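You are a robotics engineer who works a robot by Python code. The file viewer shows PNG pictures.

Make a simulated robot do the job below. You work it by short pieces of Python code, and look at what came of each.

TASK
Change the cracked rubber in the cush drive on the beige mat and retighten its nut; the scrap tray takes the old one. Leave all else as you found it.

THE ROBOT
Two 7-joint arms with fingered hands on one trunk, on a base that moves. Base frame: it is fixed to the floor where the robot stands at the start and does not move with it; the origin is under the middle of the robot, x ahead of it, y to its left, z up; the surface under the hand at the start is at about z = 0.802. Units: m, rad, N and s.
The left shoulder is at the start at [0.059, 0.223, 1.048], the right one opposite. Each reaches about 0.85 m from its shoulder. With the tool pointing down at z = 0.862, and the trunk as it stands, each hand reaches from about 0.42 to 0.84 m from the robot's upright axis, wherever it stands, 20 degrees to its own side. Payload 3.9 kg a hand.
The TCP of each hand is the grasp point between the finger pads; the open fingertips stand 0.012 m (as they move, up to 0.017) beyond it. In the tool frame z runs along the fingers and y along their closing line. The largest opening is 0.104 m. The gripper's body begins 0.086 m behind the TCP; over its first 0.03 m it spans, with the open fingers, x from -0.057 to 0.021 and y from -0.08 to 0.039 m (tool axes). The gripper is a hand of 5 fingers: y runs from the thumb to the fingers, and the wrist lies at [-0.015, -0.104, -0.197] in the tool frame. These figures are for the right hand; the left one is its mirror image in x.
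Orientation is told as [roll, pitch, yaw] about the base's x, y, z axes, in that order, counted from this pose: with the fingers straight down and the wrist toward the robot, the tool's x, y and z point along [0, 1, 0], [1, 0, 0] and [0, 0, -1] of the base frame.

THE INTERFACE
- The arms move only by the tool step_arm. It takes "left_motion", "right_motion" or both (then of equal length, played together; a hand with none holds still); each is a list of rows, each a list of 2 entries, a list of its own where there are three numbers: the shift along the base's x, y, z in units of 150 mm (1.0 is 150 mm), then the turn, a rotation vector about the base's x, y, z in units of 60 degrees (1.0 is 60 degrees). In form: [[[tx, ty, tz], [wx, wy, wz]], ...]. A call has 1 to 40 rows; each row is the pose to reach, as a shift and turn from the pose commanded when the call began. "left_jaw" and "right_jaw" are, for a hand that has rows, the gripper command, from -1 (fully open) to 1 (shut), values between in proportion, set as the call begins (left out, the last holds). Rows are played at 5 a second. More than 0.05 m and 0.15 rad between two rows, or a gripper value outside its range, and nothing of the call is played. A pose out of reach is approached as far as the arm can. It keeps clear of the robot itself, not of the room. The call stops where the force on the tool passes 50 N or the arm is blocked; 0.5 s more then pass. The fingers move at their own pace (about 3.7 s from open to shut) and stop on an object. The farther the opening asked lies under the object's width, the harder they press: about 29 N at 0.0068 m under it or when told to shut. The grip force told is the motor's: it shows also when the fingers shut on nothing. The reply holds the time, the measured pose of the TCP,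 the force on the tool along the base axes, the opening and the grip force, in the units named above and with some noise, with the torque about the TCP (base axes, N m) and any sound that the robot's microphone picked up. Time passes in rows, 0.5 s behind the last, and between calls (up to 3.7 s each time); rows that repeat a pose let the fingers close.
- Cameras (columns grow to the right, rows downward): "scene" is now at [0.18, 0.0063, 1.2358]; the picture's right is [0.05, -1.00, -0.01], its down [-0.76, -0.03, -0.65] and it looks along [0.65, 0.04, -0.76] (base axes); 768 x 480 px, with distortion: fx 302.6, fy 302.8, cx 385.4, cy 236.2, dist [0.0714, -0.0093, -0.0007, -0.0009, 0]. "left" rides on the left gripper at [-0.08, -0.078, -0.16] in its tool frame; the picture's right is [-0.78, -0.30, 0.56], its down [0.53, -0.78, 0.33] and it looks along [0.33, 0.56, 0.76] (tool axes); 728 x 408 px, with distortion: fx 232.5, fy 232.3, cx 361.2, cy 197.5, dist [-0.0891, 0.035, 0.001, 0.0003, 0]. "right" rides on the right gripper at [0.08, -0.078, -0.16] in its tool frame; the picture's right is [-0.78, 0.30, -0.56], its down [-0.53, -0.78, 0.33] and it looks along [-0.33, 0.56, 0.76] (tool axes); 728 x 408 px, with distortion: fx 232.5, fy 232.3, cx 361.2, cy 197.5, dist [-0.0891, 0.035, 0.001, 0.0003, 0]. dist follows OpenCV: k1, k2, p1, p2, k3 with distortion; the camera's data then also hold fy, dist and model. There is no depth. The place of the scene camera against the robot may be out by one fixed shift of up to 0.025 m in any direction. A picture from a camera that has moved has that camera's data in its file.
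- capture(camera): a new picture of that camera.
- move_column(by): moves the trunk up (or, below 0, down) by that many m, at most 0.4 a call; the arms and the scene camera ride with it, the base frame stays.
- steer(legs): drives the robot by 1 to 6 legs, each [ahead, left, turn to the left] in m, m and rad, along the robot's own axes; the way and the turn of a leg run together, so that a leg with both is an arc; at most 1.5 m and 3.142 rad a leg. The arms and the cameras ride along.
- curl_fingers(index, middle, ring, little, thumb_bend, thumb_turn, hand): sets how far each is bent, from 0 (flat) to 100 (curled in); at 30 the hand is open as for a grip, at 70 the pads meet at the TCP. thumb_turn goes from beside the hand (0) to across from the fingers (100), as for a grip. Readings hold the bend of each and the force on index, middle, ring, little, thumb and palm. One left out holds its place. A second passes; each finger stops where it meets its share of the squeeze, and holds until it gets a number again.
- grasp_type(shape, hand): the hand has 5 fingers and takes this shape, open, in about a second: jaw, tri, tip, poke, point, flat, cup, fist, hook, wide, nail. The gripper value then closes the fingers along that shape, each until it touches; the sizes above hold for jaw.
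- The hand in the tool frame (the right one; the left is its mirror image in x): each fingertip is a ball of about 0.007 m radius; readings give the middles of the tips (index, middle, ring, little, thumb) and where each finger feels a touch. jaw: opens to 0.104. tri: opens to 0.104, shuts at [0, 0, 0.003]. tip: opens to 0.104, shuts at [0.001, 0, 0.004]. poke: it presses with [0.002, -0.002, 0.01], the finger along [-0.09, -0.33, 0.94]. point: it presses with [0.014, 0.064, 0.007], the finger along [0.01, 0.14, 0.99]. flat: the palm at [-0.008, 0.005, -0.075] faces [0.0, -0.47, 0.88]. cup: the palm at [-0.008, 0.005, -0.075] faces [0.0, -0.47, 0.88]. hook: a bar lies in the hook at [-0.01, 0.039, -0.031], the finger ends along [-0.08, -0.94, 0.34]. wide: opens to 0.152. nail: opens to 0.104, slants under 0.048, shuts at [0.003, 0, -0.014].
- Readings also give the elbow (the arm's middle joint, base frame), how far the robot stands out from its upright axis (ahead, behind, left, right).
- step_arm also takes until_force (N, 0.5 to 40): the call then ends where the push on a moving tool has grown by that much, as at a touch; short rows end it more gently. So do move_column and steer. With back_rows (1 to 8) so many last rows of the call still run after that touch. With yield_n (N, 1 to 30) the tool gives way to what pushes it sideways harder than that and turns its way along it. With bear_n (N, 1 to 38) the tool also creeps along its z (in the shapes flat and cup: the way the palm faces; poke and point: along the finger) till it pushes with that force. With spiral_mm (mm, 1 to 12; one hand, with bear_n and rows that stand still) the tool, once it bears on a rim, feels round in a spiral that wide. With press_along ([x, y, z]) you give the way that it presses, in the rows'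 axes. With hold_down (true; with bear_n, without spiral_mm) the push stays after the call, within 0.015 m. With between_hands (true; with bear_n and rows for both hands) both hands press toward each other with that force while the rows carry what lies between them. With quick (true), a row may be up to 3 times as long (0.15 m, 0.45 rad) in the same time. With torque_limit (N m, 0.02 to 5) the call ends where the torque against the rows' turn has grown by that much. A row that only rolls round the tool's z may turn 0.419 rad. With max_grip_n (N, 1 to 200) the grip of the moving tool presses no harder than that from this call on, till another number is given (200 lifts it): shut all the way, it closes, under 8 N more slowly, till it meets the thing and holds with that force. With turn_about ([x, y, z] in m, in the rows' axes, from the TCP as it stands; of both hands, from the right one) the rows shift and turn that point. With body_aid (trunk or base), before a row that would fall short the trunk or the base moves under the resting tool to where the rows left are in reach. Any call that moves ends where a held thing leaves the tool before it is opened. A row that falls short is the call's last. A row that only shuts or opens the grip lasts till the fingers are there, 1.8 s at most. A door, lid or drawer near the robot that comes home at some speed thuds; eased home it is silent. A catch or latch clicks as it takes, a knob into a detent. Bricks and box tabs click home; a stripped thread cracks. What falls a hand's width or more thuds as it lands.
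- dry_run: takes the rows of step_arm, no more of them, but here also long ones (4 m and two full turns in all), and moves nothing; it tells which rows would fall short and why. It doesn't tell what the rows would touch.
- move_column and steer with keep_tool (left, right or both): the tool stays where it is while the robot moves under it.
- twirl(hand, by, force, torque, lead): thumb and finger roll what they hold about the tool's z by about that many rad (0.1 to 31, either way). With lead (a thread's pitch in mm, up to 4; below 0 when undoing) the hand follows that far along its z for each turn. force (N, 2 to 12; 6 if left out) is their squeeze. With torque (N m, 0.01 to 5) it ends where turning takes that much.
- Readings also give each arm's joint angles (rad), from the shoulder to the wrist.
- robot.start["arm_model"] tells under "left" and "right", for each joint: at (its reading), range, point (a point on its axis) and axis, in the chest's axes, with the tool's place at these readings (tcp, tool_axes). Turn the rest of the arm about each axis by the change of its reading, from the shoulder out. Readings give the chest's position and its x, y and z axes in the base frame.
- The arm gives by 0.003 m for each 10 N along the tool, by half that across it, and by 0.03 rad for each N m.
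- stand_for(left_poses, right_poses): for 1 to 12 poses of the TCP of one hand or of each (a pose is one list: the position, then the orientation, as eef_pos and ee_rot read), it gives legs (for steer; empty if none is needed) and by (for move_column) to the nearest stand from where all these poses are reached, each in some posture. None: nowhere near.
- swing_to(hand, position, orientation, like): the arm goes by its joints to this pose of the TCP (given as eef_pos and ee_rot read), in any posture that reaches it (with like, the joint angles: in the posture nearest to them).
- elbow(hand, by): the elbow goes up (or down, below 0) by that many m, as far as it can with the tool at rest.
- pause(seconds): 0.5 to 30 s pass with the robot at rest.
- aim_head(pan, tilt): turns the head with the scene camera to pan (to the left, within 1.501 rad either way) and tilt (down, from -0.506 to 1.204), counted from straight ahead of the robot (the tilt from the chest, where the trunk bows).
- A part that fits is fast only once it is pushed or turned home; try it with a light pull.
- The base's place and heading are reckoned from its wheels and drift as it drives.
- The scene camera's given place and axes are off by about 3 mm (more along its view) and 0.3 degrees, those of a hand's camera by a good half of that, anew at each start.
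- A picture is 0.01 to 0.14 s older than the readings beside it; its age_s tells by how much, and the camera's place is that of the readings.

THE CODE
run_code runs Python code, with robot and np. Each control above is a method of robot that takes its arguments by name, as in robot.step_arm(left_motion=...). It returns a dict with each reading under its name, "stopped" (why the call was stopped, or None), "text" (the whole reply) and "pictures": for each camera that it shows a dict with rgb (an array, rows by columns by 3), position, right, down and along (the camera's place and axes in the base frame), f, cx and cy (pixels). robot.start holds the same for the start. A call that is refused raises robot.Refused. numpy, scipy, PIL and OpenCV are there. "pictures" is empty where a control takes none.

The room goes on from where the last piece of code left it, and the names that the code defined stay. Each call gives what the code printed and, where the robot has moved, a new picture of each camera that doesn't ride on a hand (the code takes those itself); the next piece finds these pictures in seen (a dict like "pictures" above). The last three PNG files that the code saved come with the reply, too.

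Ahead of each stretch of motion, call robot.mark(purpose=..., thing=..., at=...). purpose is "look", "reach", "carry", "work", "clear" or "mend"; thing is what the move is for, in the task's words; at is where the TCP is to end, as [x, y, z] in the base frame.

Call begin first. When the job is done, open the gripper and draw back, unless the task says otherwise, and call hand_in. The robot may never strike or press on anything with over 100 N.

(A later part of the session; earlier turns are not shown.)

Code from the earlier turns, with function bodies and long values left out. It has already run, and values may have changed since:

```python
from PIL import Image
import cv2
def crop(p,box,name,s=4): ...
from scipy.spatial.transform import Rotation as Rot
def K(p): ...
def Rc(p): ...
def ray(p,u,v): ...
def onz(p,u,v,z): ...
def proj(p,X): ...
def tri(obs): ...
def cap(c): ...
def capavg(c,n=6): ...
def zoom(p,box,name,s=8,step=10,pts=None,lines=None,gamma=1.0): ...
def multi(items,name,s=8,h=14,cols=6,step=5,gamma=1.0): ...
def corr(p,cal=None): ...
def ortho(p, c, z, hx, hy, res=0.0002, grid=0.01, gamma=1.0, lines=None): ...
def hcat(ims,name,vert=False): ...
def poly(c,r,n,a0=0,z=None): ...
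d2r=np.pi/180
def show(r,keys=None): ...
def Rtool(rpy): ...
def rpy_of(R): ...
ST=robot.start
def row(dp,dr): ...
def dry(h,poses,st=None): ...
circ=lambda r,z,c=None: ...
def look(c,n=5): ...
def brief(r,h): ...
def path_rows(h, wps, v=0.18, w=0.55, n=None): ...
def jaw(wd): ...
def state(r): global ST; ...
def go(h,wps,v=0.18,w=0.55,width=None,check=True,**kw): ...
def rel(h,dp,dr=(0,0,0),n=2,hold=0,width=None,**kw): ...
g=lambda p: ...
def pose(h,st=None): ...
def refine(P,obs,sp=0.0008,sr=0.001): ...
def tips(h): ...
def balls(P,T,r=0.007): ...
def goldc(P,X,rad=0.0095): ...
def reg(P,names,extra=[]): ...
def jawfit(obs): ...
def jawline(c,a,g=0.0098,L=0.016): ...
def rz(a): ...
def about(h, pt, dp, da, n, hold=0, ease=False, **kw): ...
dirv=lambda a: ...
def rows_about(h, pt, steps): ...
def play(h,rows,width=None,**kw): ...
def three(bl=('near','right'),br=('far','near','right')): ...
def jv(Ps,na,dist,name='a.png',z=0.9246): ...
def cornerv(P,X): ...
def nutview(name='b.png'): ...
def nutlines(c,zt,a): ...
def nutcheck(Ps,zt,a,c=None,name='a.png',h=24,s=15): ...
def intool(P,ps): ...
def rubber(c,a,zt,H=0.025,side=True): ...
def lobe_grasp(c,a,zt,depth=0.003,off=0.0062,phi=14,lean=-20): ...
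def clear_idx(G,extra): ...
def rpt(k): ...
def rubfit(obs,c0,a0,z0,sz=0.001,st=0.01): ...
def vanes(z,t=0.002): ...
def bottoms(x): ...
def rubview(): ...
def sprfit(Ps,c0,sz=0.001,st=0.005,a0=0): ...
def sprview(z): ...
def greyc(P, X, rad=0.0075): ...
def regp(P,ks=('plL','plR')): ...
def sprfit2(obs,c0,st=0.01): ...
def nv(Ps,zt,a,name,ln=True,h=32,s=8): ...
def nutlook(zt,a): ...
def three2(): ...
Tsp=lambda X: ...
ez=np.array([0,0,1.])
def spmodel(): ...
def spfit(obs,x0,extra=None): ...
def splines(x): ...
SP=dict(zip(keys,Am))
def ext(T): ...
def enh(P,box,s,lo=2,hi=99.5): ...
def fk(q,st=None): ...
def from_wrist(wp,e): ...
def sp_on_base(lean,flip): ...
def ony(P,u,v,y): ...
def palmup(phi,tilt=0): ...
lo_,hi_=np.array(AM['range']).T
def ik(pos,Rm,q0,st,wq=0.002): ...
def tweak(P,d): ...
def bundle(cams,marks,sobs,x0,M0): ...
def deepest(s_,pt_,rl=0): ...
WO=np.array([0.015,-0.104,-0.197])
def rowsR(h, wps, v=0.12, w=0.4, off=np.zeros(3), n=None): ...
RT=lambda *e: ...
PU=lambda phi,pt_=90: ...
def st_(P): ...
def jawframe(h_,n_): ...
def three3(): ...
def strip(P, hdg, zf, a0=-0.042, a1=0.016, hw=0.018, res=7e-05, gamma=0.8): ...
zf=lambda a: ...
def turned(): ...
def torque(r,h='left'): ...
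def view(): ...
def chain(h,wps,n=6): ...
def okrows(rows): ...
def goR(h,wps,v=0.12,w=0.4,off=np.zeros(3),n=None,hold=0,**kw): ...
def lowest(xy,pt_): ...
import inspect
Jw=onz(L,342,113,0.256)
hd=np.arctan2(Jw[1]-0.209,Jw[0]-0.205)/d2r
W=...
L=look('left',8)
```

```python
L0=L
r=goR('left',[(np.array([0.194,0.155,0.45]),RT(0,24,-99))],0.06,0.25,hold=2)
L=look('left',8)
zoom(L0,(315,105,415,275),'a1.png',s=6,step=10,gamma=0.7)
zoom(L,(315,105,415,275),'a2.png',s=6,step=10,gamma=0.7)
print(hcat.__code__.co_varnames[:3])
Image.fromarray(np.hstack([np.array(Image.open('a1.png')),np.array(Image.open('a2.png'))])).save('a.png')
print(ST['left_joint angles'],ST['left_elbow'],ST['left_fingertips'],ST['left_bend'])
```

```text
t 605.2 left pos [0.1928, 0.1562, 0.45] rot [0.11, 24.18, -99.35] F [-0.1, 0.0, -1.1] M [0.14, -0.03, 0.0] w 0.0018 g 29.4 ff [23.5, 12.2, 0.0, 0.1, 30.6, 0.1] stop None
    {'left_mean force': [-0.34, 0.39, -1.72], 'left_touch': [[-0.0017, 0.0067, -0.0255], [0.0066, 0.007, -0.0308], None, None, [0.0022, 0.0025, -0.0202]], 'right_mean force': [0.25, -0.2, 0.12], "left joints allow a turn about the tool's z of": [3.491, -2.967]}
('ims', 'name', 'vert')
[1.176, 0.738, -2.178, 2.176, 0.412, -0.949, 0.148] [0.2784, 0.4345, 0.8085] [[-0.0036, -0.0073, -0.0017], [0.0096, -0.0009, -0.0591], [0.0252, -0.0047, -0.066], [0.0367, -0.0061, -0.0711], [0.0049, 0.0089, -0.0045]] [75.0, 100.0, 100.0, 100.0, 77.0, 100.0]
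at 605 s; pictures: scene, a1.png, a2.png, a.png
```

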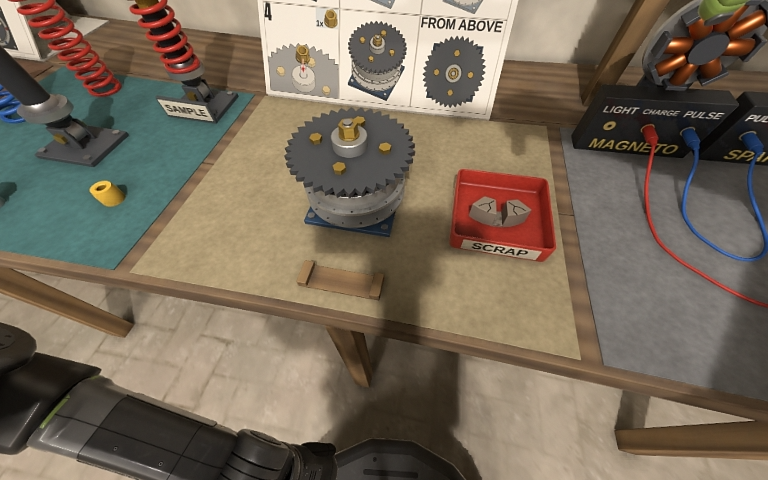

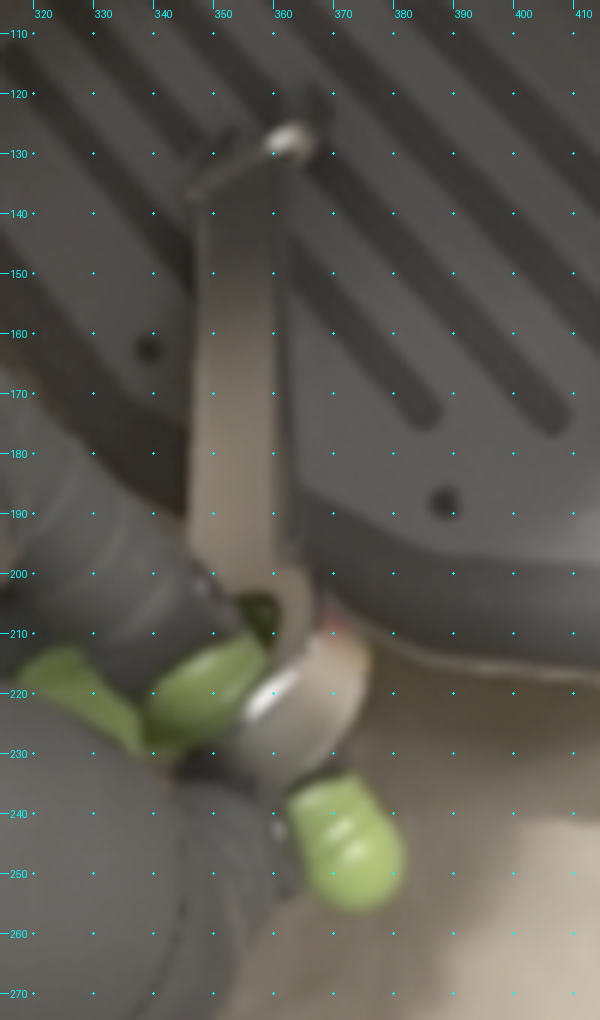

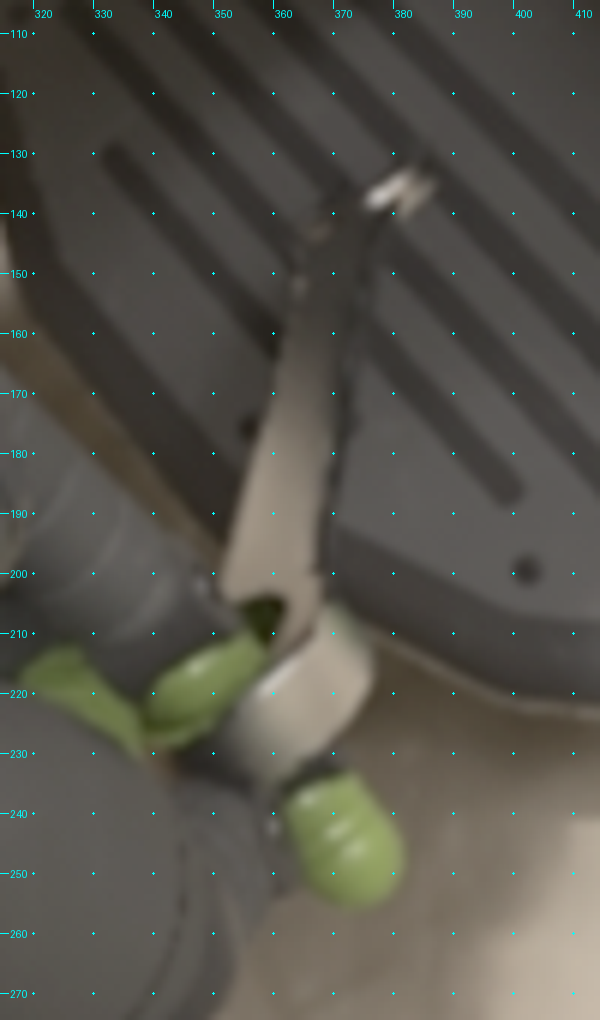

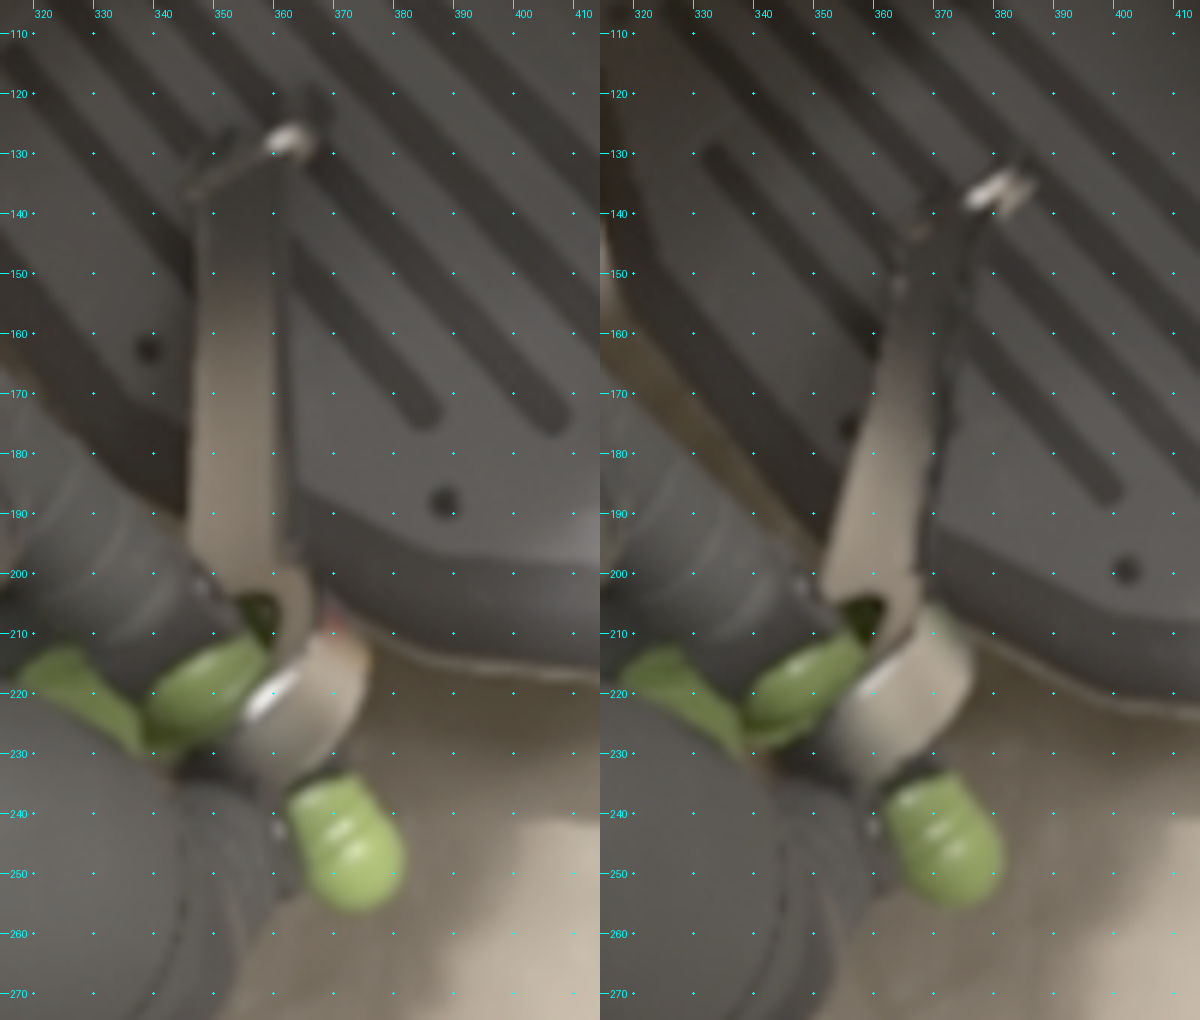

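```python
def ray(P,u,v):
    c=np.array(P['position']); q=onz(P,u,v,c[2]-0.2); d=(q-c)/np.linalg.norm(q-c)
    if d@np.array(P['along'])<0: d=-d
    return c,d
def inhand(P,ring_uv,jaw_uv,xr=-0.001):
    p,e=pose('left'); Rm=Rtool(e)
    c,d=ray(P,*ring_uv); c=Rm.T@(c-p); d=Rm.T@d
    rc=c+d*(xr-c[0])/d[0]
    _,d2=ray(P,*jaw_uv); d2=Rm.T@d2
    b=(c-rc)@d2; s=-b+np.sqrt(b*b-((c-rc)@(c-rc)-0.205**2))
    a=(c+s*d2-rc)/0.205
    return rc,a
rc,a=inhand(L,(359,215),(376,135)); print(rc,a,np.arctan2(a[2],a[1])/d2r,np.arcsin(a[0])/d2r)
p,e=pose('left'); Rm=Rtool(e)
def ringlines(rcw,aw,nw):
    bw=np.cross(nw,aw); th=np.linspace(0,2*np.pi,40)
    out=[rcw+s*0.006*nw+r_*(np.outer(np.cos(th),aw)+np.outer(np.sin(th),bw)) for s,r_ in ((1,0.0155),(-1,0.0155),(-1,0.0102))]
    out+=[np.array([rcw+0.012*aw+s*0.010*bw,rcw+0.19*aw+s*0.011*bw]) for s in (1,-1)]
    return out
n_=np.cross([1,0,0],a); n_/=np.linalg.norm(n_); print(n_)
zoom(L,(315,105,415,275),'a.png',s=6,step=10,gamma=0.6,lines=ringlines(p+Rm@rc,Rm@a,Rm@n_))
print('jaw world',p+Rm@(rc+0.205*a), 'wrist',p+Rm@WO)
print(ST['chest position'],ST['chest axes'])
for j in robot.start['arm_model']['left']['joints'] if 'joints' in robot.start['arm_model']['left'] else [robot.start['arm_model']['left']]: print(j)
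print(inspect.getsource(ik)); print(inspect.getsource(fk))
```

```text
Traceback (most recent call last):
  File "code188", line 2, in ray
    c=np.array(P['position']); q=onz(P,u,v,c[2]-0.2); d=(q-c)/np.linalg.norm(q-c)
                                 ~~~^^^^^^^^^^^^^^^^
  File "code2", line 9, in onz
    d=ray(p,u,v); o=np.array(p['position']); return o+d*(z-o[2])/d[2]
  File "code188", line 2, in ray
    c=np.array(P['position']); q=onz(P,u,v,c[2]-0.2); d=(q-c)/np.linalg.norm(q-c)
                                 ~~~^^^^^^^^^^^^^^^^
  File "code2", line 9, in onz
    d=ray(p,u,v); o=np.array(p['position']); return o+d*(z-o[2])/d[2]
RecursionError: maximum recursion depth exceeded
at 605 s; pictures: none, as the robot has not moved
```

```python
def ray(p,u,v):
    x=cv2.undistortPointsIter(np.array([[[u,v]]],float),K(p),np.array(p['dist'],float),None,None,(3,100,1e-10))[0,0]
    d=Rc(p)@np.array([x[0],x[1],1.]); return d/np.linalg.norm(d)
def ringinhand(P,ring_uv,jaw_uv,xr=-0.001):
    p,e=pose('left'); Rm=Rtool(e)
    c=Rm.T@(np.array(P['position'])-p); d=Rm.T@ray(P,*ring_uv)
    rc=c+d*(xr-c[0])/d[0]
    d2=Rm.T@ray(P,*jaw_uv)
    b=(c-rc)@d2; s=-b+np.sqrt(b*b-((c-rc)@(c-rc)-0.205**2))
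    return rc,(c+s*d2-rc)/0.205
rcT,aT=ringinhand(L,(359,215),(376,135)); print(rcT,aT,np.arctan2(aT[2],aT[1])/d2r,np.arcsin(aT[0])/d2r)
p,e=pose('left'); Rm=Rtool(e)
def ringlines(rcw,aw,nw):
    bw=np.cross(nw,aw); th=np.linspace(0,2*np.pi,40)
    out=[rcw+s*0.006*nw+r_*(np.outer(np.cos(th),aw)+np.outer(np.sin(th),bw)) for s,r_ in ((1,0.0155),(-1,0.0155),(-1,0.0102))]
    out+=[np.array([rcw+0.012*aw+s*0.010*bw,rcw+0.19*aw+s*0.011*bw]) for s in (1,-1)]
    return out
nT=np.cross([1,0,0],aT); nT/=np.linalg.norm(nT); print(nT)
zoom(L,(315,105,415,275),'a.png',s=6,step=10,gamma=0.6,lines=ringlines(p+Rm@rcT,Rm@aT,Rm@nT))
print('jaw world',p+Rm@(rcT+0.205*aT), 'wrist',p+Rm@WO)
print(ST['chest position'],ST['chest axes'])
print(robot.start['arm_model']['left'])
print(SP)
```

```text
[-0.001       0.02618644 -0.00067788] [-0.12638336  0.85568487  0.50182732] 30.39003575848873 -7.260650244829165
[ 0.         -0.50588376  0.86260166]
jaw world [0.1435598  0.01990738 0.27434706] wrist [0.20970217 0.1673306  0.67254182]
[0.0516, -0.0004, 0.9853] [[0.9607, 0.0, -0.2775], [0.0, 1.0, 0.0], [0.2775, 0.0, 0.9607]]
{'at': [1.57132, 0.99763, -0.49794, 1.92667, 1.27479, -2.01114, 0.6339], 'range': [[-1.15192, 2.96706], [-0.40143, 2.56563], [-2.56563, 2.56563], [0.03491, 2.51327], [-2.86234, 2.86234], [-2.00713, 2.00713], [-3.00197, 3.00197]], 'point': [[0.038, 0.1528, 0.0005], [0.038, 0.2223, 0.0005], [0.0913, 0.3049, 0.0007], [0.2236, 0.4924, 0.0187], [0.2545, 0.4545, 0.1046], [0.2926, 0.3442, 0.2739], [0.3329, 0.3443, 0.2364]], 'axis': [[0.0001, -1.0, -0.0007], [-0.0022, -0.0007, 1.0], [-0.5422, -0.8402, -0.0018], [0.7393, -0.4761, -0.4762], [-0.1853, 0.536, -0.8236], [-0.4036, -0.8057, -0.4336], [-0.7315, -0.0005, 0.6818]], 'slides': [False, False, False, False, False, False, False],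 'tcp': [0.4298, 0.3293, 0.0978], 'tool_axes': [[-0.0004, 1.0, 0.0003], [0.9848, 0.0003, 0.1739], [0.1739, 0.0004, -0.9848]]}
{'jaw1': array([ 0.39094783, -0.02439427,  0.81997834]), 'jaw2': array([ 0.37224131, -0.02611882,  0.81985807]), 'jaw3': array([ 0.3936248 , -0.04489443,  0.81973759]), 'jaw4': array([ 0.37493843, -0.04733251,  0.81945465]), 'ring': array([0.41236083, 0.16886588, 0.82431874]), 'nine': array([0.38723917, 0.01173575, 0.82094073])}
at 605 s; pictures: a.png
```

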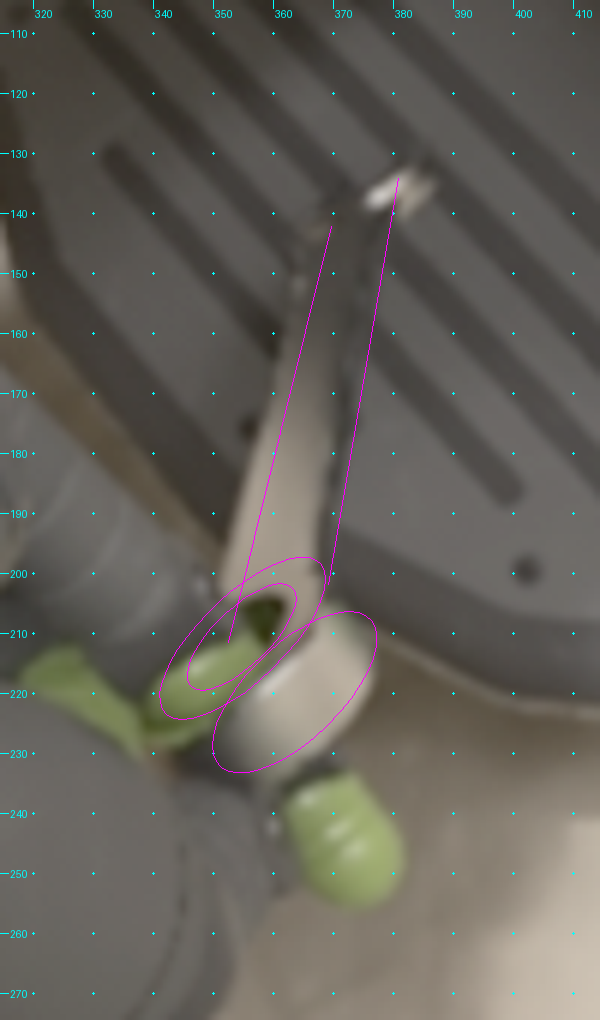

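```python
rcT,aT=ringinhand(L,(357.5,216),(374,135),xr=-0.008); print(rcT,aT,np.arctan2(aT[2],aT[1])/d2r,np.arcsin(aT[0])/d2r)
nT=np.cross([1,0,0],aT); nT/=np.linalg.norm(nT); print(nT)
ims=[]
for ro in (0,12):
    n2=Rot.from_rotvec(aT*ro*d2r).apply(nT)
    ims.append(np.array(zoom(L,(315,105,415,275),'t.png',s=6,step=10,gamma=0.6,lines=ringlines(p+Rm@rcT,Rm@aT,Rm@n2))))
Image.fromarray(np.hstack(ims)).save('a.png')
print('jaw world',p+Rm@(rcT+0.205*aT))
def handR(aw,nw,aT=aT,nT=nT):
    A=np.stack([aT,nT,np.cross(aT,nT)],1); B=np.stack([aw,nw,np.cross(aw,nw)],1); return B@A.T
aw=dirv(-98.7); fw=dirv(-8.7)
ringW=np.array([0.418,0.167,0.825])
rng=np.random.default_rng(0)
print(robot.start['chest position'],robot.start['chest axes'])
for name,st in (('now',ST),('start',robot.start)):
  for ro in (0,45,70,90):
    nw=-ez*np.cos(ro*d2r)+fw*np.sin(ro*d2r)
    R_=handR(aw,nw); P_=ringW-R_@rcT
    sols=[]
    for k in range(12):
        q,err=ik(P_,R_,lo_+(hi_-lo_)*rng.random(7),st)
        if err<2e-3: sols.append((np.min(np.minimum(q-lo_,hi_-q)),q))
    sols.sort(key=lambda s:-s[0])
    print(name,ro,'tcp',P_.round(3),'wrist',(P_+R_@WO).round(3),'cam',(P_+R_@np.array([-0.08,-0.078,-0.16])).round(3))
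    for m,q in sols[:3]: print('    ',round(m,2),q.round(2),fk(q,st)[0][3].round(2))
```

```text
[-0.008       0.01499562 -0.01816014] [-0.09257774  0.8503312   0.51804074] 31.350705462757453 -5.311919775914421
[ 0.         -0.52027508  0.85399873]
jaw world [0.14434216 0.02526265 0.29229643]
[0.0222, 0.0, 1.0536] [[0.985, -0.0001, -0.1725], [0.0, 1.0, -0.0007], [0.1725, 0.0007, 0.985]]
now 0 tcp [0.426 0.17  0.802] wrist [0.452 0.36  0.916] cam [0.355 0.324 0.898]
     0.59 [ 0.78  0.98 -0.37  1.92  2.17 -1.3  -1.05] [0.2  0.49 0.82]
     0.59 [ 1.67  1.27 -1.54  1.92 -0.48  0.97  1.69] [0.2  0.53 0.95]
     0.25 [-0.48  2.32  0.19  1.92  0.45  0.96  0.86] [0.26 0.46 1.13]
now 45 tcp [0.44  0.168 0.814] wrist [0.388 0.37  0.893] cam [0.329 0.328 0.816]
     0.4 [ 1.09  1.42 -1.04  2.12 -0.36  0.7   0.8 ] [0.14 0.54 0.94]
     0.4 [ 0.42  0.63  0.17  2.12  1.91 -1.37 -1.62] [0.14 0.42 0.72]
     0.4 [ 0.42  0.65  0.15  2.12 -1.21  1.34  1.51] [0.14 0.42 0.72]
now 70 tcp [0.443 0.167 0.824] wrist [0.365 0.373 0.861] cam [0.343 0.326 0.769]
     0.36 [ 0.28  0.57  0.23  2.15  1.99 -1.28 -2.13] [0.11 0.4  0.7 ]
     0.34 [-0.47  1.92  0.16  2.15 -2.52 -0.79  2.55] [0.18 0.53 1.05]
     0.24 [-0.45  2.33 -0.11  2.15 -2.1  -1.12  2.19] [0.25 0.46 1.13]
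now 90 tcp [0.442 0.168 0.833] wrist [0.358 0.374 0.83 ] cam [0.368 0.322 0.739]
     0.39 [ 0.27  0.33  0.35  2.12  1.97 -1.44 -2.49] [0.11 0.34 0.67]
     0.39 [ 0.92  1.45 -1.11  2.12  0.19  0.75 -0.57] [0.13 0.54 0.93]
     0.39 [ 0.57  1.41 -0.72  2.12  0.08  0.74 -0.48] [0.12 0.54 0.92]
start 0 tcp [0.426 0.17  0.802] wrist [0.452 0.36  0.916] cam [0.355 0.324 0.898]
     0.77 [ 1.36  1.15 -1.49  1.74 -0.5   0.97  1.53] [0.2  0.51 0.99]
     0.77 [ 1.18  1.13 -1.26  1.74 -0.61  1.02  1.61] [0.2  0.51 0.97]
     0.28 [ 0.53  0.48  0.    1.74  1.74 -1.73 -1.08] [0.18 0.37 0.78]
start 45 tcp [0.44  0.168 0.814] wrist [0.388 0.37  0.893] cam [0.329 0.328 0.816]
     0.58 [ 0.69  1.23 -0.83  1.93 -0.52  0.77  0.76] [0.13 0.53 0.95]
     0.58 [ 0.39  1.04 -0.39  1.93 -0.83  0.92  1.01] [0.11 0.5  0.88]
     0.58 [ 1.36  1.3  -1.63  1.93 -0.14  0.69  0.44] [0.16 0.53 1.01]
start 70 tcp [0.443 0.167 0.824] wrist [0.365 0.373 0.861] cam [0.343 0.326 0.769]
     0.57 [ 0.83  1.3  -1.14  1.94 -0.06  0.72 -0.11] [0.13 0.53 0.97]
     0.57 [ 0.16  0.6   0.07  1.94  2.03 -1.21 -2.41] [0.08 0.41 0.78]
     0.57 [ 0.18  0.44  0.18  1.94 -1.23  1.37  0.8 ] [0.08 0.37 0.75]
start 90 tcp [0.442 0.168 0.833] wrist [0.358 0.374 0.83 ] cam [0.368 0.322 0.739]
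     0.61 [ 0.43  1.19 -0.73  1.9  -0.13  0.83 -0.43] [0.11 0.52 0.92]
     0.61 [ 0.82  1.28 -1.22  1.9   0.13  0.83 -0.65] [0.13 0.53 0.96]
     0.61 [ 0.26  1.09 -0.48  1.9  -0.33  0.86 -0.26] [0.09 0.51 0.89]
at 605 s; pictures: t.png, a.png
```

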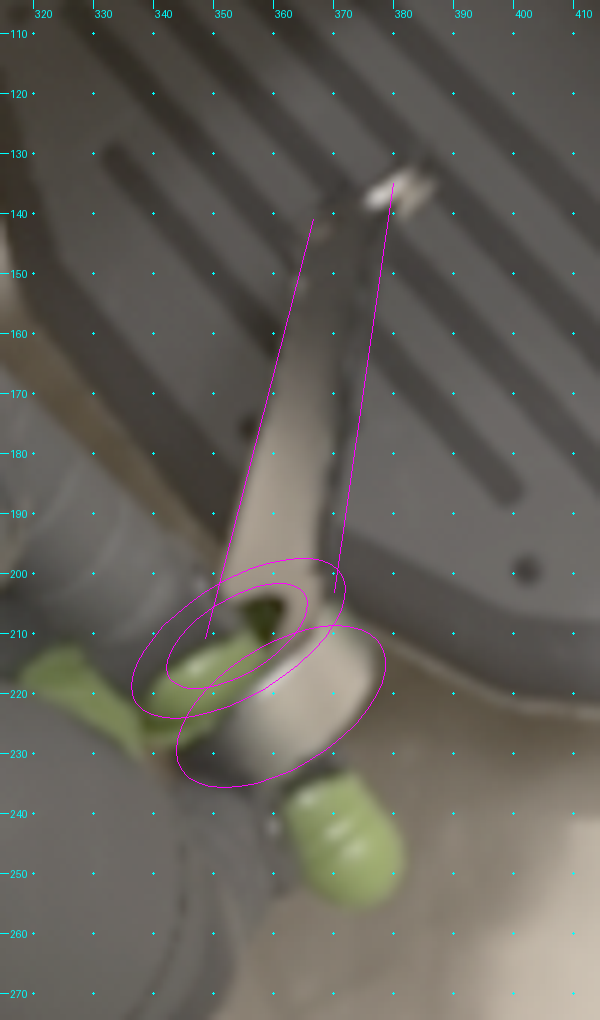

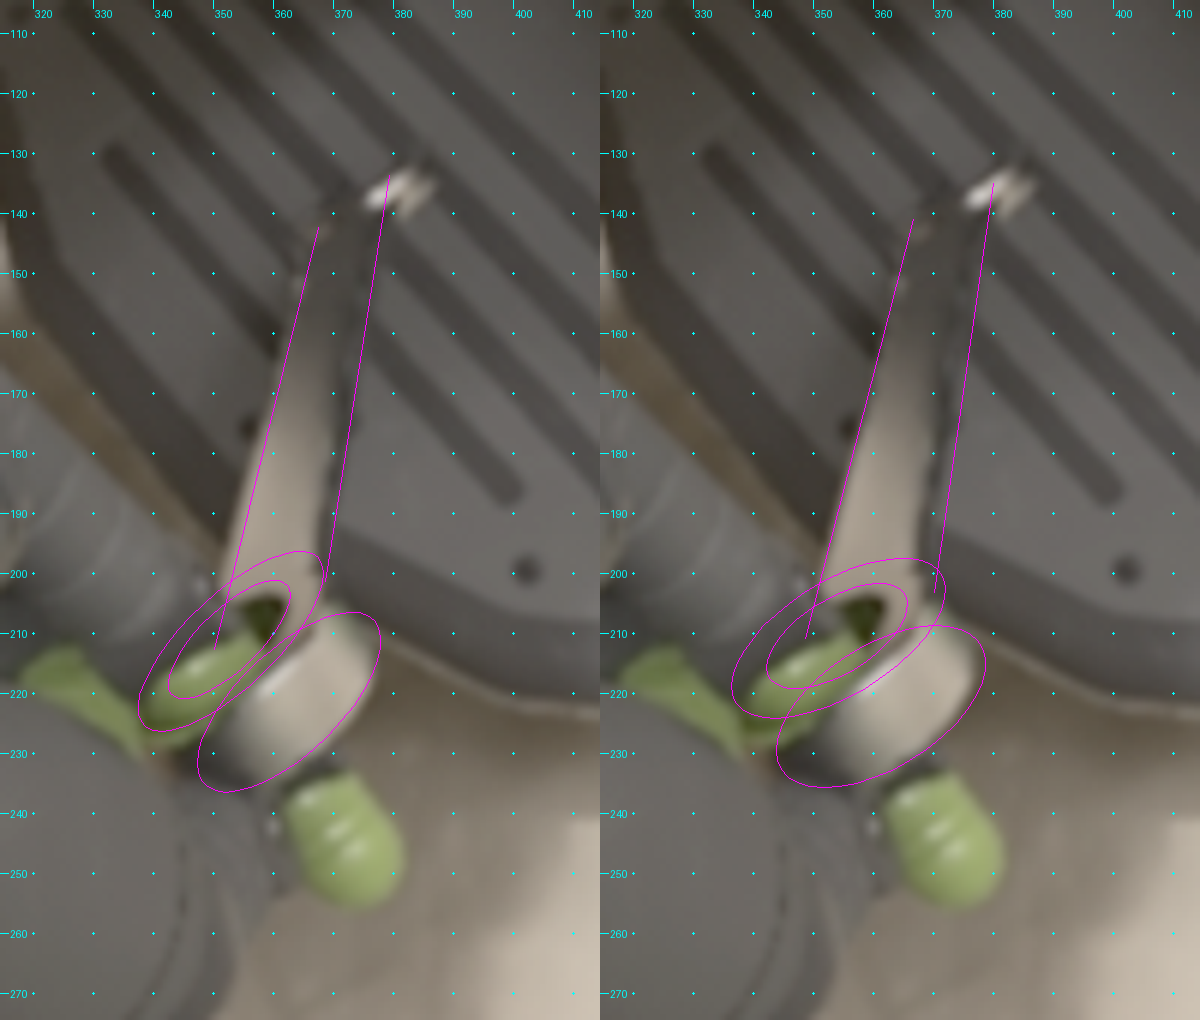

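```python
p,e=pose('left')
robot.mark(purpose='carry',thing='spanner',at=(p+0.125*ez).tolist())
r=robot.move_column(by=0.125,keep_tool='right'); brief(r,'left'); brief(r,'right'); state(r)
print(r['text'][:300])
L=look('left',8)
p,e=pose('left'); Rm=Rtool(e)
zoom(L,(315,105,415,275),'a.png',s=6,step=10,gamma=0.6,lines=ringlines(p+Rm@rcT,Rm@aT,Rm@nT))
Image.fromarray(L['rgb']).resize((1456,816)).save('b.png')
print(ST['left_joint angles'],ST['left_elbow'],ST['left_fingertips'],ST['chest position'],ST['chest axes'],ST['stands out'])
```

```text
t 607.6 left pos [0.193, 0.1555, 0.5755] rot [0.11, 24.18, -99.35] F [-0.5, -1.1, -1.3] M [0.15, -0.03, 0.0] w 0.0014 g 28.9 ff [21.7, 13.3, 0.1, 0.2, 30.5, 0.1] stop None
    {'left_touch': [[-0.002, 0.0077, -0.0253], [0.0056, 0.0062, -0.0314], None, None, [0.0024, -0.0021, -0.0265]]}
t 607.6 right pos [0.4583, -0.1591, 1.0663] rot [0.29, -0.4, -0.17] F [0.1, -0.4, -0.5] M [0.01, 0.01, 0.0] w 0.027 g 0.1 ff [0.0, 0.0, 0.0, 0.0, 0.0, 0.0] stop None
    {'left_touch': [[-0.002, 0.0077, -0.0253], [0.0056, 0.0062, -0.0314], None, None, [0.0024, -0.0021, -0.0265]]}
time_s: 607.6
left_eef_pos: [0.193, 0.1555, 0.5755]
left_ee_rot: [0.002, 0.422, -1.734]
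left_force: [-0.5, -1.1, -1.3]
left_moment: [0.15, -0.03, 0.0]
left_width: 0.0014
left_gripper_force: 28.9
left_shape: tip
left_bend: [75.0, 100.0, 100.0, 100.0, 78.0, 100.0]
left_finger forces: [21.7, 13.3, 0.1,
[0.738, 0.796, -1.754, 2.028, 0.613, -0.988, -0.26] [0.1806, 0.4424, 0.9204] [[-0.0036, -0.0073, -0.0017], [0.0096, -0.0009, -0.0591], [0.0252, -0.0047, -0.066], [0.0367, -0.0061, -0.0711], [0.0062, 0.0097, -0.0051]] [-0.0024, -0.0007, 1.1197] [[0.9961, 0.0, -0.0887], [0.0, 1.0, 0.0001], [0.0887, -0.0001, 0.9961]] [0.504, 0.401, 0.512, 0.519]
at 608 s; pictures: scene, a.png, b.png
```

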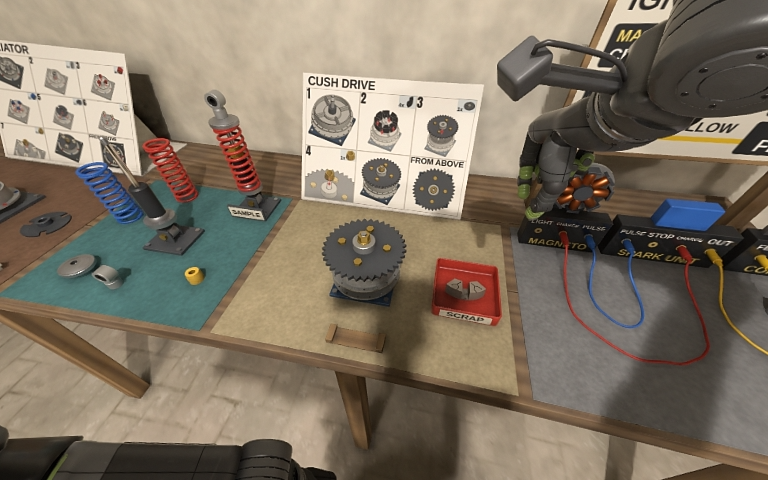

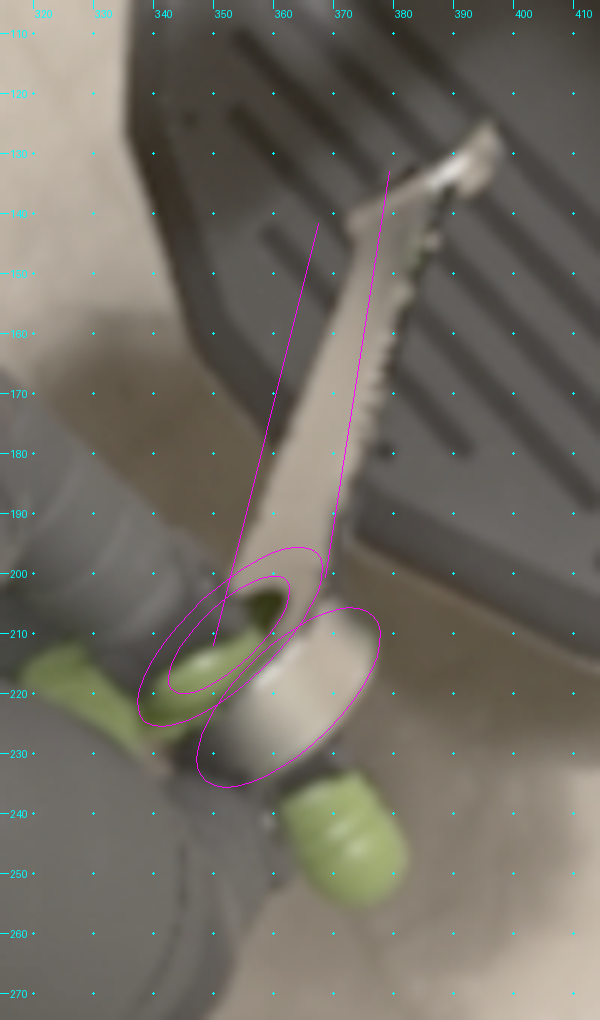

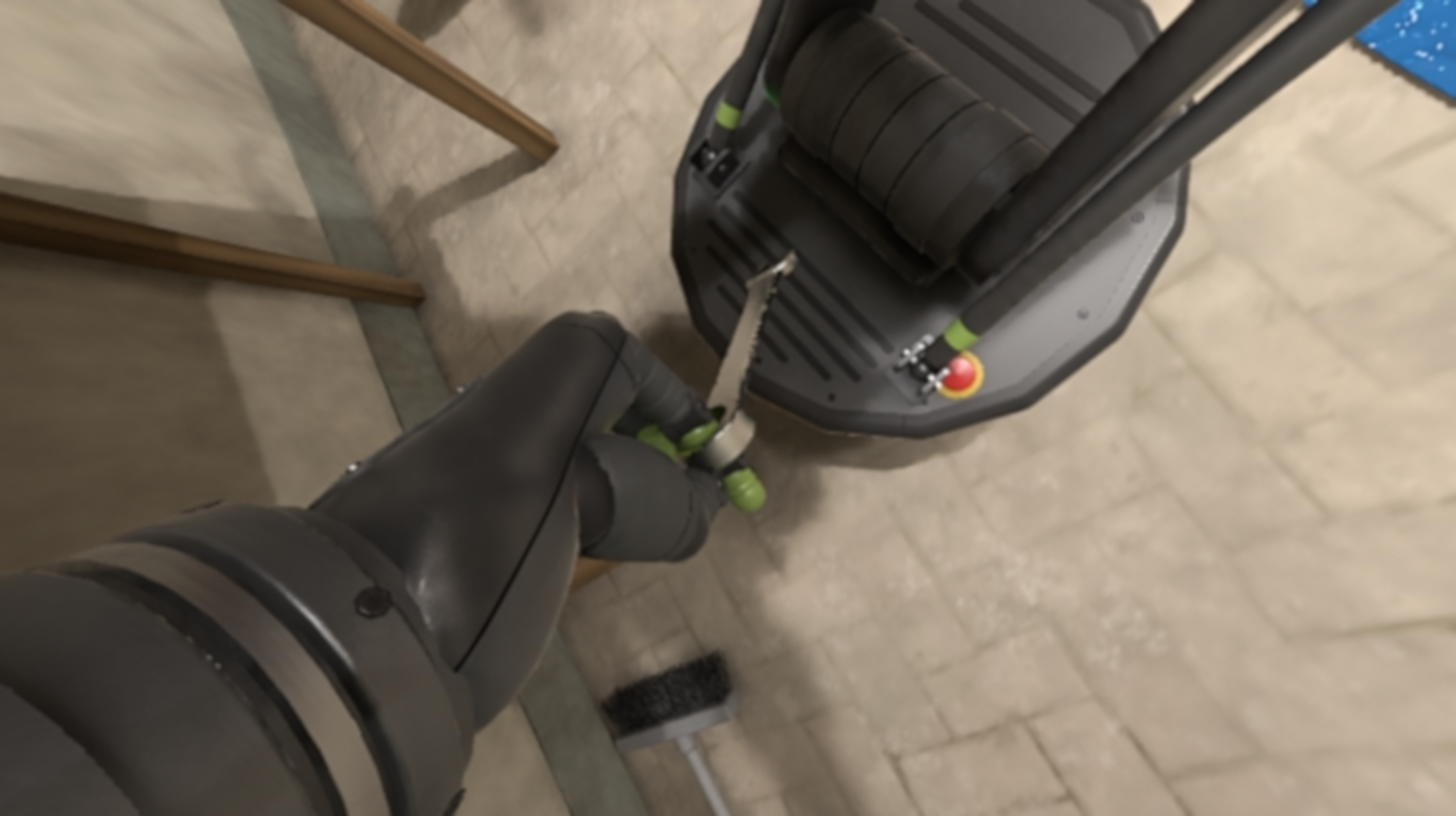

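```python
rcT2,aT2=ringinhand(L,(357.5,216),(385,133),xr=-0.008); print(rcT2,aT2,np.arctan2(aT2[2],aT2[1])/d2r,np.arcsin(aT2[0])/d2r)
aH=np.array([0,np.cos(32*d2r),np.sin(32*d2r)]); nH=np.array([0,-np.sin(32*d2r),np.cos(32*d2r)])
def HR(beta,ro,hdg=-98.7):
    a_=dirv(hdg)*np.cos(beta*d2r)-ez*np.sin(beta*d2r); f_=dirv(hdg+90); n0=-dirv(hdg)*np.sin(beta*d2r)-ez*np.cos(beta*d2r)
    return handR(a_,n0*np.cos(ro*d2r)+f_*np.sin(ro*d2r),aH,nH)
edge=lambda X:(X[0]-(0.33+0.153*X[1]))
def showpath(Wr,q=None):
    q=np.array(ST['left_joint angles']) if q is None else q
    for w_,R_ in Wr:
        P_=w_-R_@WO; q,err=ik(P_,R_,q,ST); rg=P_+R_@rcT; jt=rg+0.22*R_@aT2
        print('ring',rg.round(3),'e',round(edge(P_),3),'jaw',jt.round(3),'e',round(edge(jt),3),'cam',(P_+R_@np.array([-0.08,-0.078,-0.16])).round(2),'q',q.round(2),round(err,4),'elb',fk(q,ST)[0][3].round(2))
Wr=[(np.array([0.235,0.29,0.89]),HR(53,12)),(np.array([0.25,0.40,1.01]),HR(48,35)),(np.array([0.265,0.42,1.11]),HR(43,62)),(np.array([0.31,0.39,1.15]),HR(40,82)),(np.array([0.345,0.33,1.14]),HR(40,90))]
showpath(Wr)
rows=rowsR('left',Wr,0.10,0.3,off=WO); print(len(rows))
print(robot.dry_run(left_motion=rows)['text'])
# final lay poses
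for b in (30,40,50):
    R_=HR(b,90); P_=np.array([0.418,0.167,0.8245])-R_@rcT
    showpath([(P_+R_@WO,R_)],np.array([0.8,1.2,-1.2,1.9,0,0.8,-0.6]))
print(robot.stand_for(right_poses=[[0.40,0.055,0.825,0,0,-8.7*d2r],[0.40,0.055,0.825,0,-20*d2r,-8.7*d2r]]))
```

```text
[-0.008       0.01415527 -0.01847729] [-0.16415468  0.82211806  0.54513772] 33.547933364486816 -9.448131441089751
ring [0.224 0.246 0.679] e -0.131 jaw [0.172 0.133 0.497] e -0.178 cam [0.15 0.31 0.83] q [ 0.93  1.27 -1.7   2.25  0.93 -0.83 -0.8 ] 0.0 elb [0.12 0.53 1.04]
ring [0.271 0.329 0.807] e -0.089 jaw [0.226 0.208 0.629] e -0.135 cam [0.19 0.43 0.93] q [ 1.16  1.71 -1.53  2.29  1.68 -0.82 -1.83] 0.0001 elb [0.01 0.55 1.13]
ring [0.316 0.31  0.931] e -0.036 jaw [0.284 0.178 0.758] e -0.073 cam [0.24 0.46 1.01] q [ 1.4   1.78 -1.38  2.27  2.11 -0.99 -2.35] 0.0 elb [-0.01  0.55  1.13]
ring [0.374 0.251 0.997] e 0.03 jaw [0.353 0.11  0.83 ] e 0.007 cam [0.32 0.42 1.05] q [ 1.49  1.58 -1.29  2.19  2.21 -0.98 -2.52] 0.0 elb [0.05 0.55 1.12]
ring [0.412 0.183 0.997] e 0.078 jaw [0.396 0.041 0.829] e 0.06 cam [0.37 0.36 1.04] q [ 1.5   1.35 -1.31  2.18  2.07 -0.85 -2.45] 0.0 elb [0.13 0.54 1.11]
35
every row is in reach
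left fingertips at the last pose, as now bent (base frame): [[0.439, 0.185, 1.005], [0.39, 0.204, 1.031], [0.385, 0.199, 1.048], [0.381, 0.195, 1.06], [0.425, 0.171, 1.005]]
ring [0.418 0.167 0.824] e 0.086 jaw [ 0.398 -0.002  0.685] e 0.068 cam [0.37 0.35 0.84] q [ 1.14  1.24 -1.55  1.97 -0.72  0.48 -0.05] 0.0001 elb [0.14 0.52 1.06]
ring [0.418 0.167 0.825] e 0.086 jaw [0.402 0.025 0.657] e 0.068 cam [0.37 0.34 0.87] q [ 1.13  1.23 -1.46  2.05 -1.25  0.52  0.43] 0.0002 elb [0.15 0.52 1.05]
ring [0.418 0.167 0.824] e 0.086 jaw [0.407 0.056 0.635] e 0.068 cam [0.37 0.33 0.9 ] q [ 0.96  1.17 -1.2   2.12 -1.67  0.73  0.77] 0.0002 elb [0.15 0.52 1.03]
{'stopped': None, 'text': 'legs: []\nby: 0.0', 'legs': [], 'by': 0.0, 'pictures': {}}
at 608 s; pictures: scene
```

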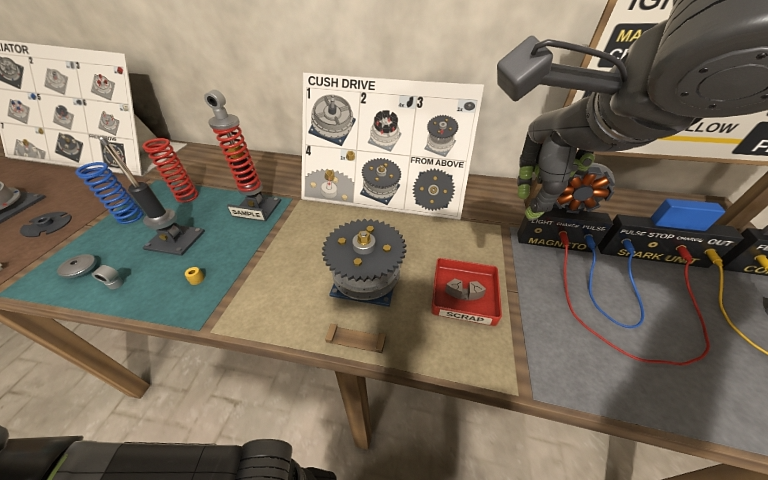

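```python
Wr=[(np.array([0.24,0.29,0.89]),HR(53,12)),(np.array([0.25,0.40,1.01]),HR(48,35)),(np.array([0.255,0.43,1.12]),HR(43,60)),(np.array([0.28,0.42,1.19]),HR(40,80)),(np.array([0.345,0.36,1.195]),HR(38,90))]
showpath(Wr)
robot.mark(purpose='carry',thing='spanner',at=(Wr[-1][0]-Wr[-1][1]@WO).tolist())
r=goR('left',Wr,0.10,0.3,off=WO,hold=2)
L=look('left',5); Rr=look('right',5); S=look('scene',5)
Image.fromarray(L['rgb']).resize((1456,816)).save('a.png')
Image.fromarray(Rr['rgb']).resize((1456,816)).save('b.png')
Image.fromarray(S['rgb']).resize((1536,960)).save('c.png')
print(ST['left_joint angles'],ST['left_elbow'],ST['left_fingertips'],ST['chest position'])
```

```text
ring [0.229 0.246 0.679] e -0.126 jaw [0.177 0.133 0.497] e -0.173 cam [0.15 0.31 0.83] q [ 0.93  1.26 -1.7   2.23  0.95 -0.83 -0.81] 0.0 elb [0.12 0.53 1.04]
ring [0.271 0.329 0.807] e -0.089 jaw [0.226 0.208 0.629] e -0.135 cam [0.19 0.43 0.93] q [ 1.16  1.71 -1.53  2.29  1.68 -0.82 -1.83] 0.0001 elb [0.01 0.55 1.13]
ring [0.304 0.322 0.94 ] e -0.05 jaw [0.271 0.19  0.767] e -0.088 cam [0.23 0.47 1.02] q [ 1.43  1.83 -1.37  2.27  2.14 -1.05 -2.35] 0.0 elb [-0.03  0.54  1.14]
ring [0.343 0.283 1.035] e -0.005 jaw [0.321 0.142 0.868] e -0.031 cam [0.29 0.45 1.09] q [ 1.58  1.7  -1.23  2.19  2.33 -1.13 -2.51] 0.0 elb [0.01 0.55 1.13]
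ring [0.411 0.208 1.056] e 0.073 jaw [0.395 0.06  0.894] e 0.055 cam [0.37 0.38 1.09] q [ 1.6   1.39 -1.23  2.1   2.23 -1.   -2.48] 0.0 elb [0.11 0.54 1.12]
t 615.4 left pos [0.4341, 0.2035, 1.0631] rot [67.44, 31.23, -137.11] F [0.5, -0.1, -2.3] M [-0.01, -0.01, 0.01] w 0.0054 g 28.9 ff [0.3, 0.0, 0.0, 0.0, 0.1, 0.0] stop None
    {'left_mean force': [-0.19, -0.08, -1.81], 'left_touch': [[-0.0026, 0.0086, -0.0364], None, None, None, None], 'right_mean force': [0.25, 0.32, 0.15], "left joints allow a turn about the tool's z of": [1.571, -0.698]}
[1.642, 1.389, -1.278, 2.103, 2.241, -0.993, -2.482] [0.1133, 0.5405, 1.1227] [[-0.0046, -0.0139, -0.006], [0.0087, -0.0003, -0.0597], [0.0252, -0.0047, -0.066], [0.0367, -0.0061, -0.0711], [0.0051, 0.0118, -0.0058]] [-0.0024, 0.0012, 1.119]
at 615 s; pictures: scene, a.png, b.png, c.png
```

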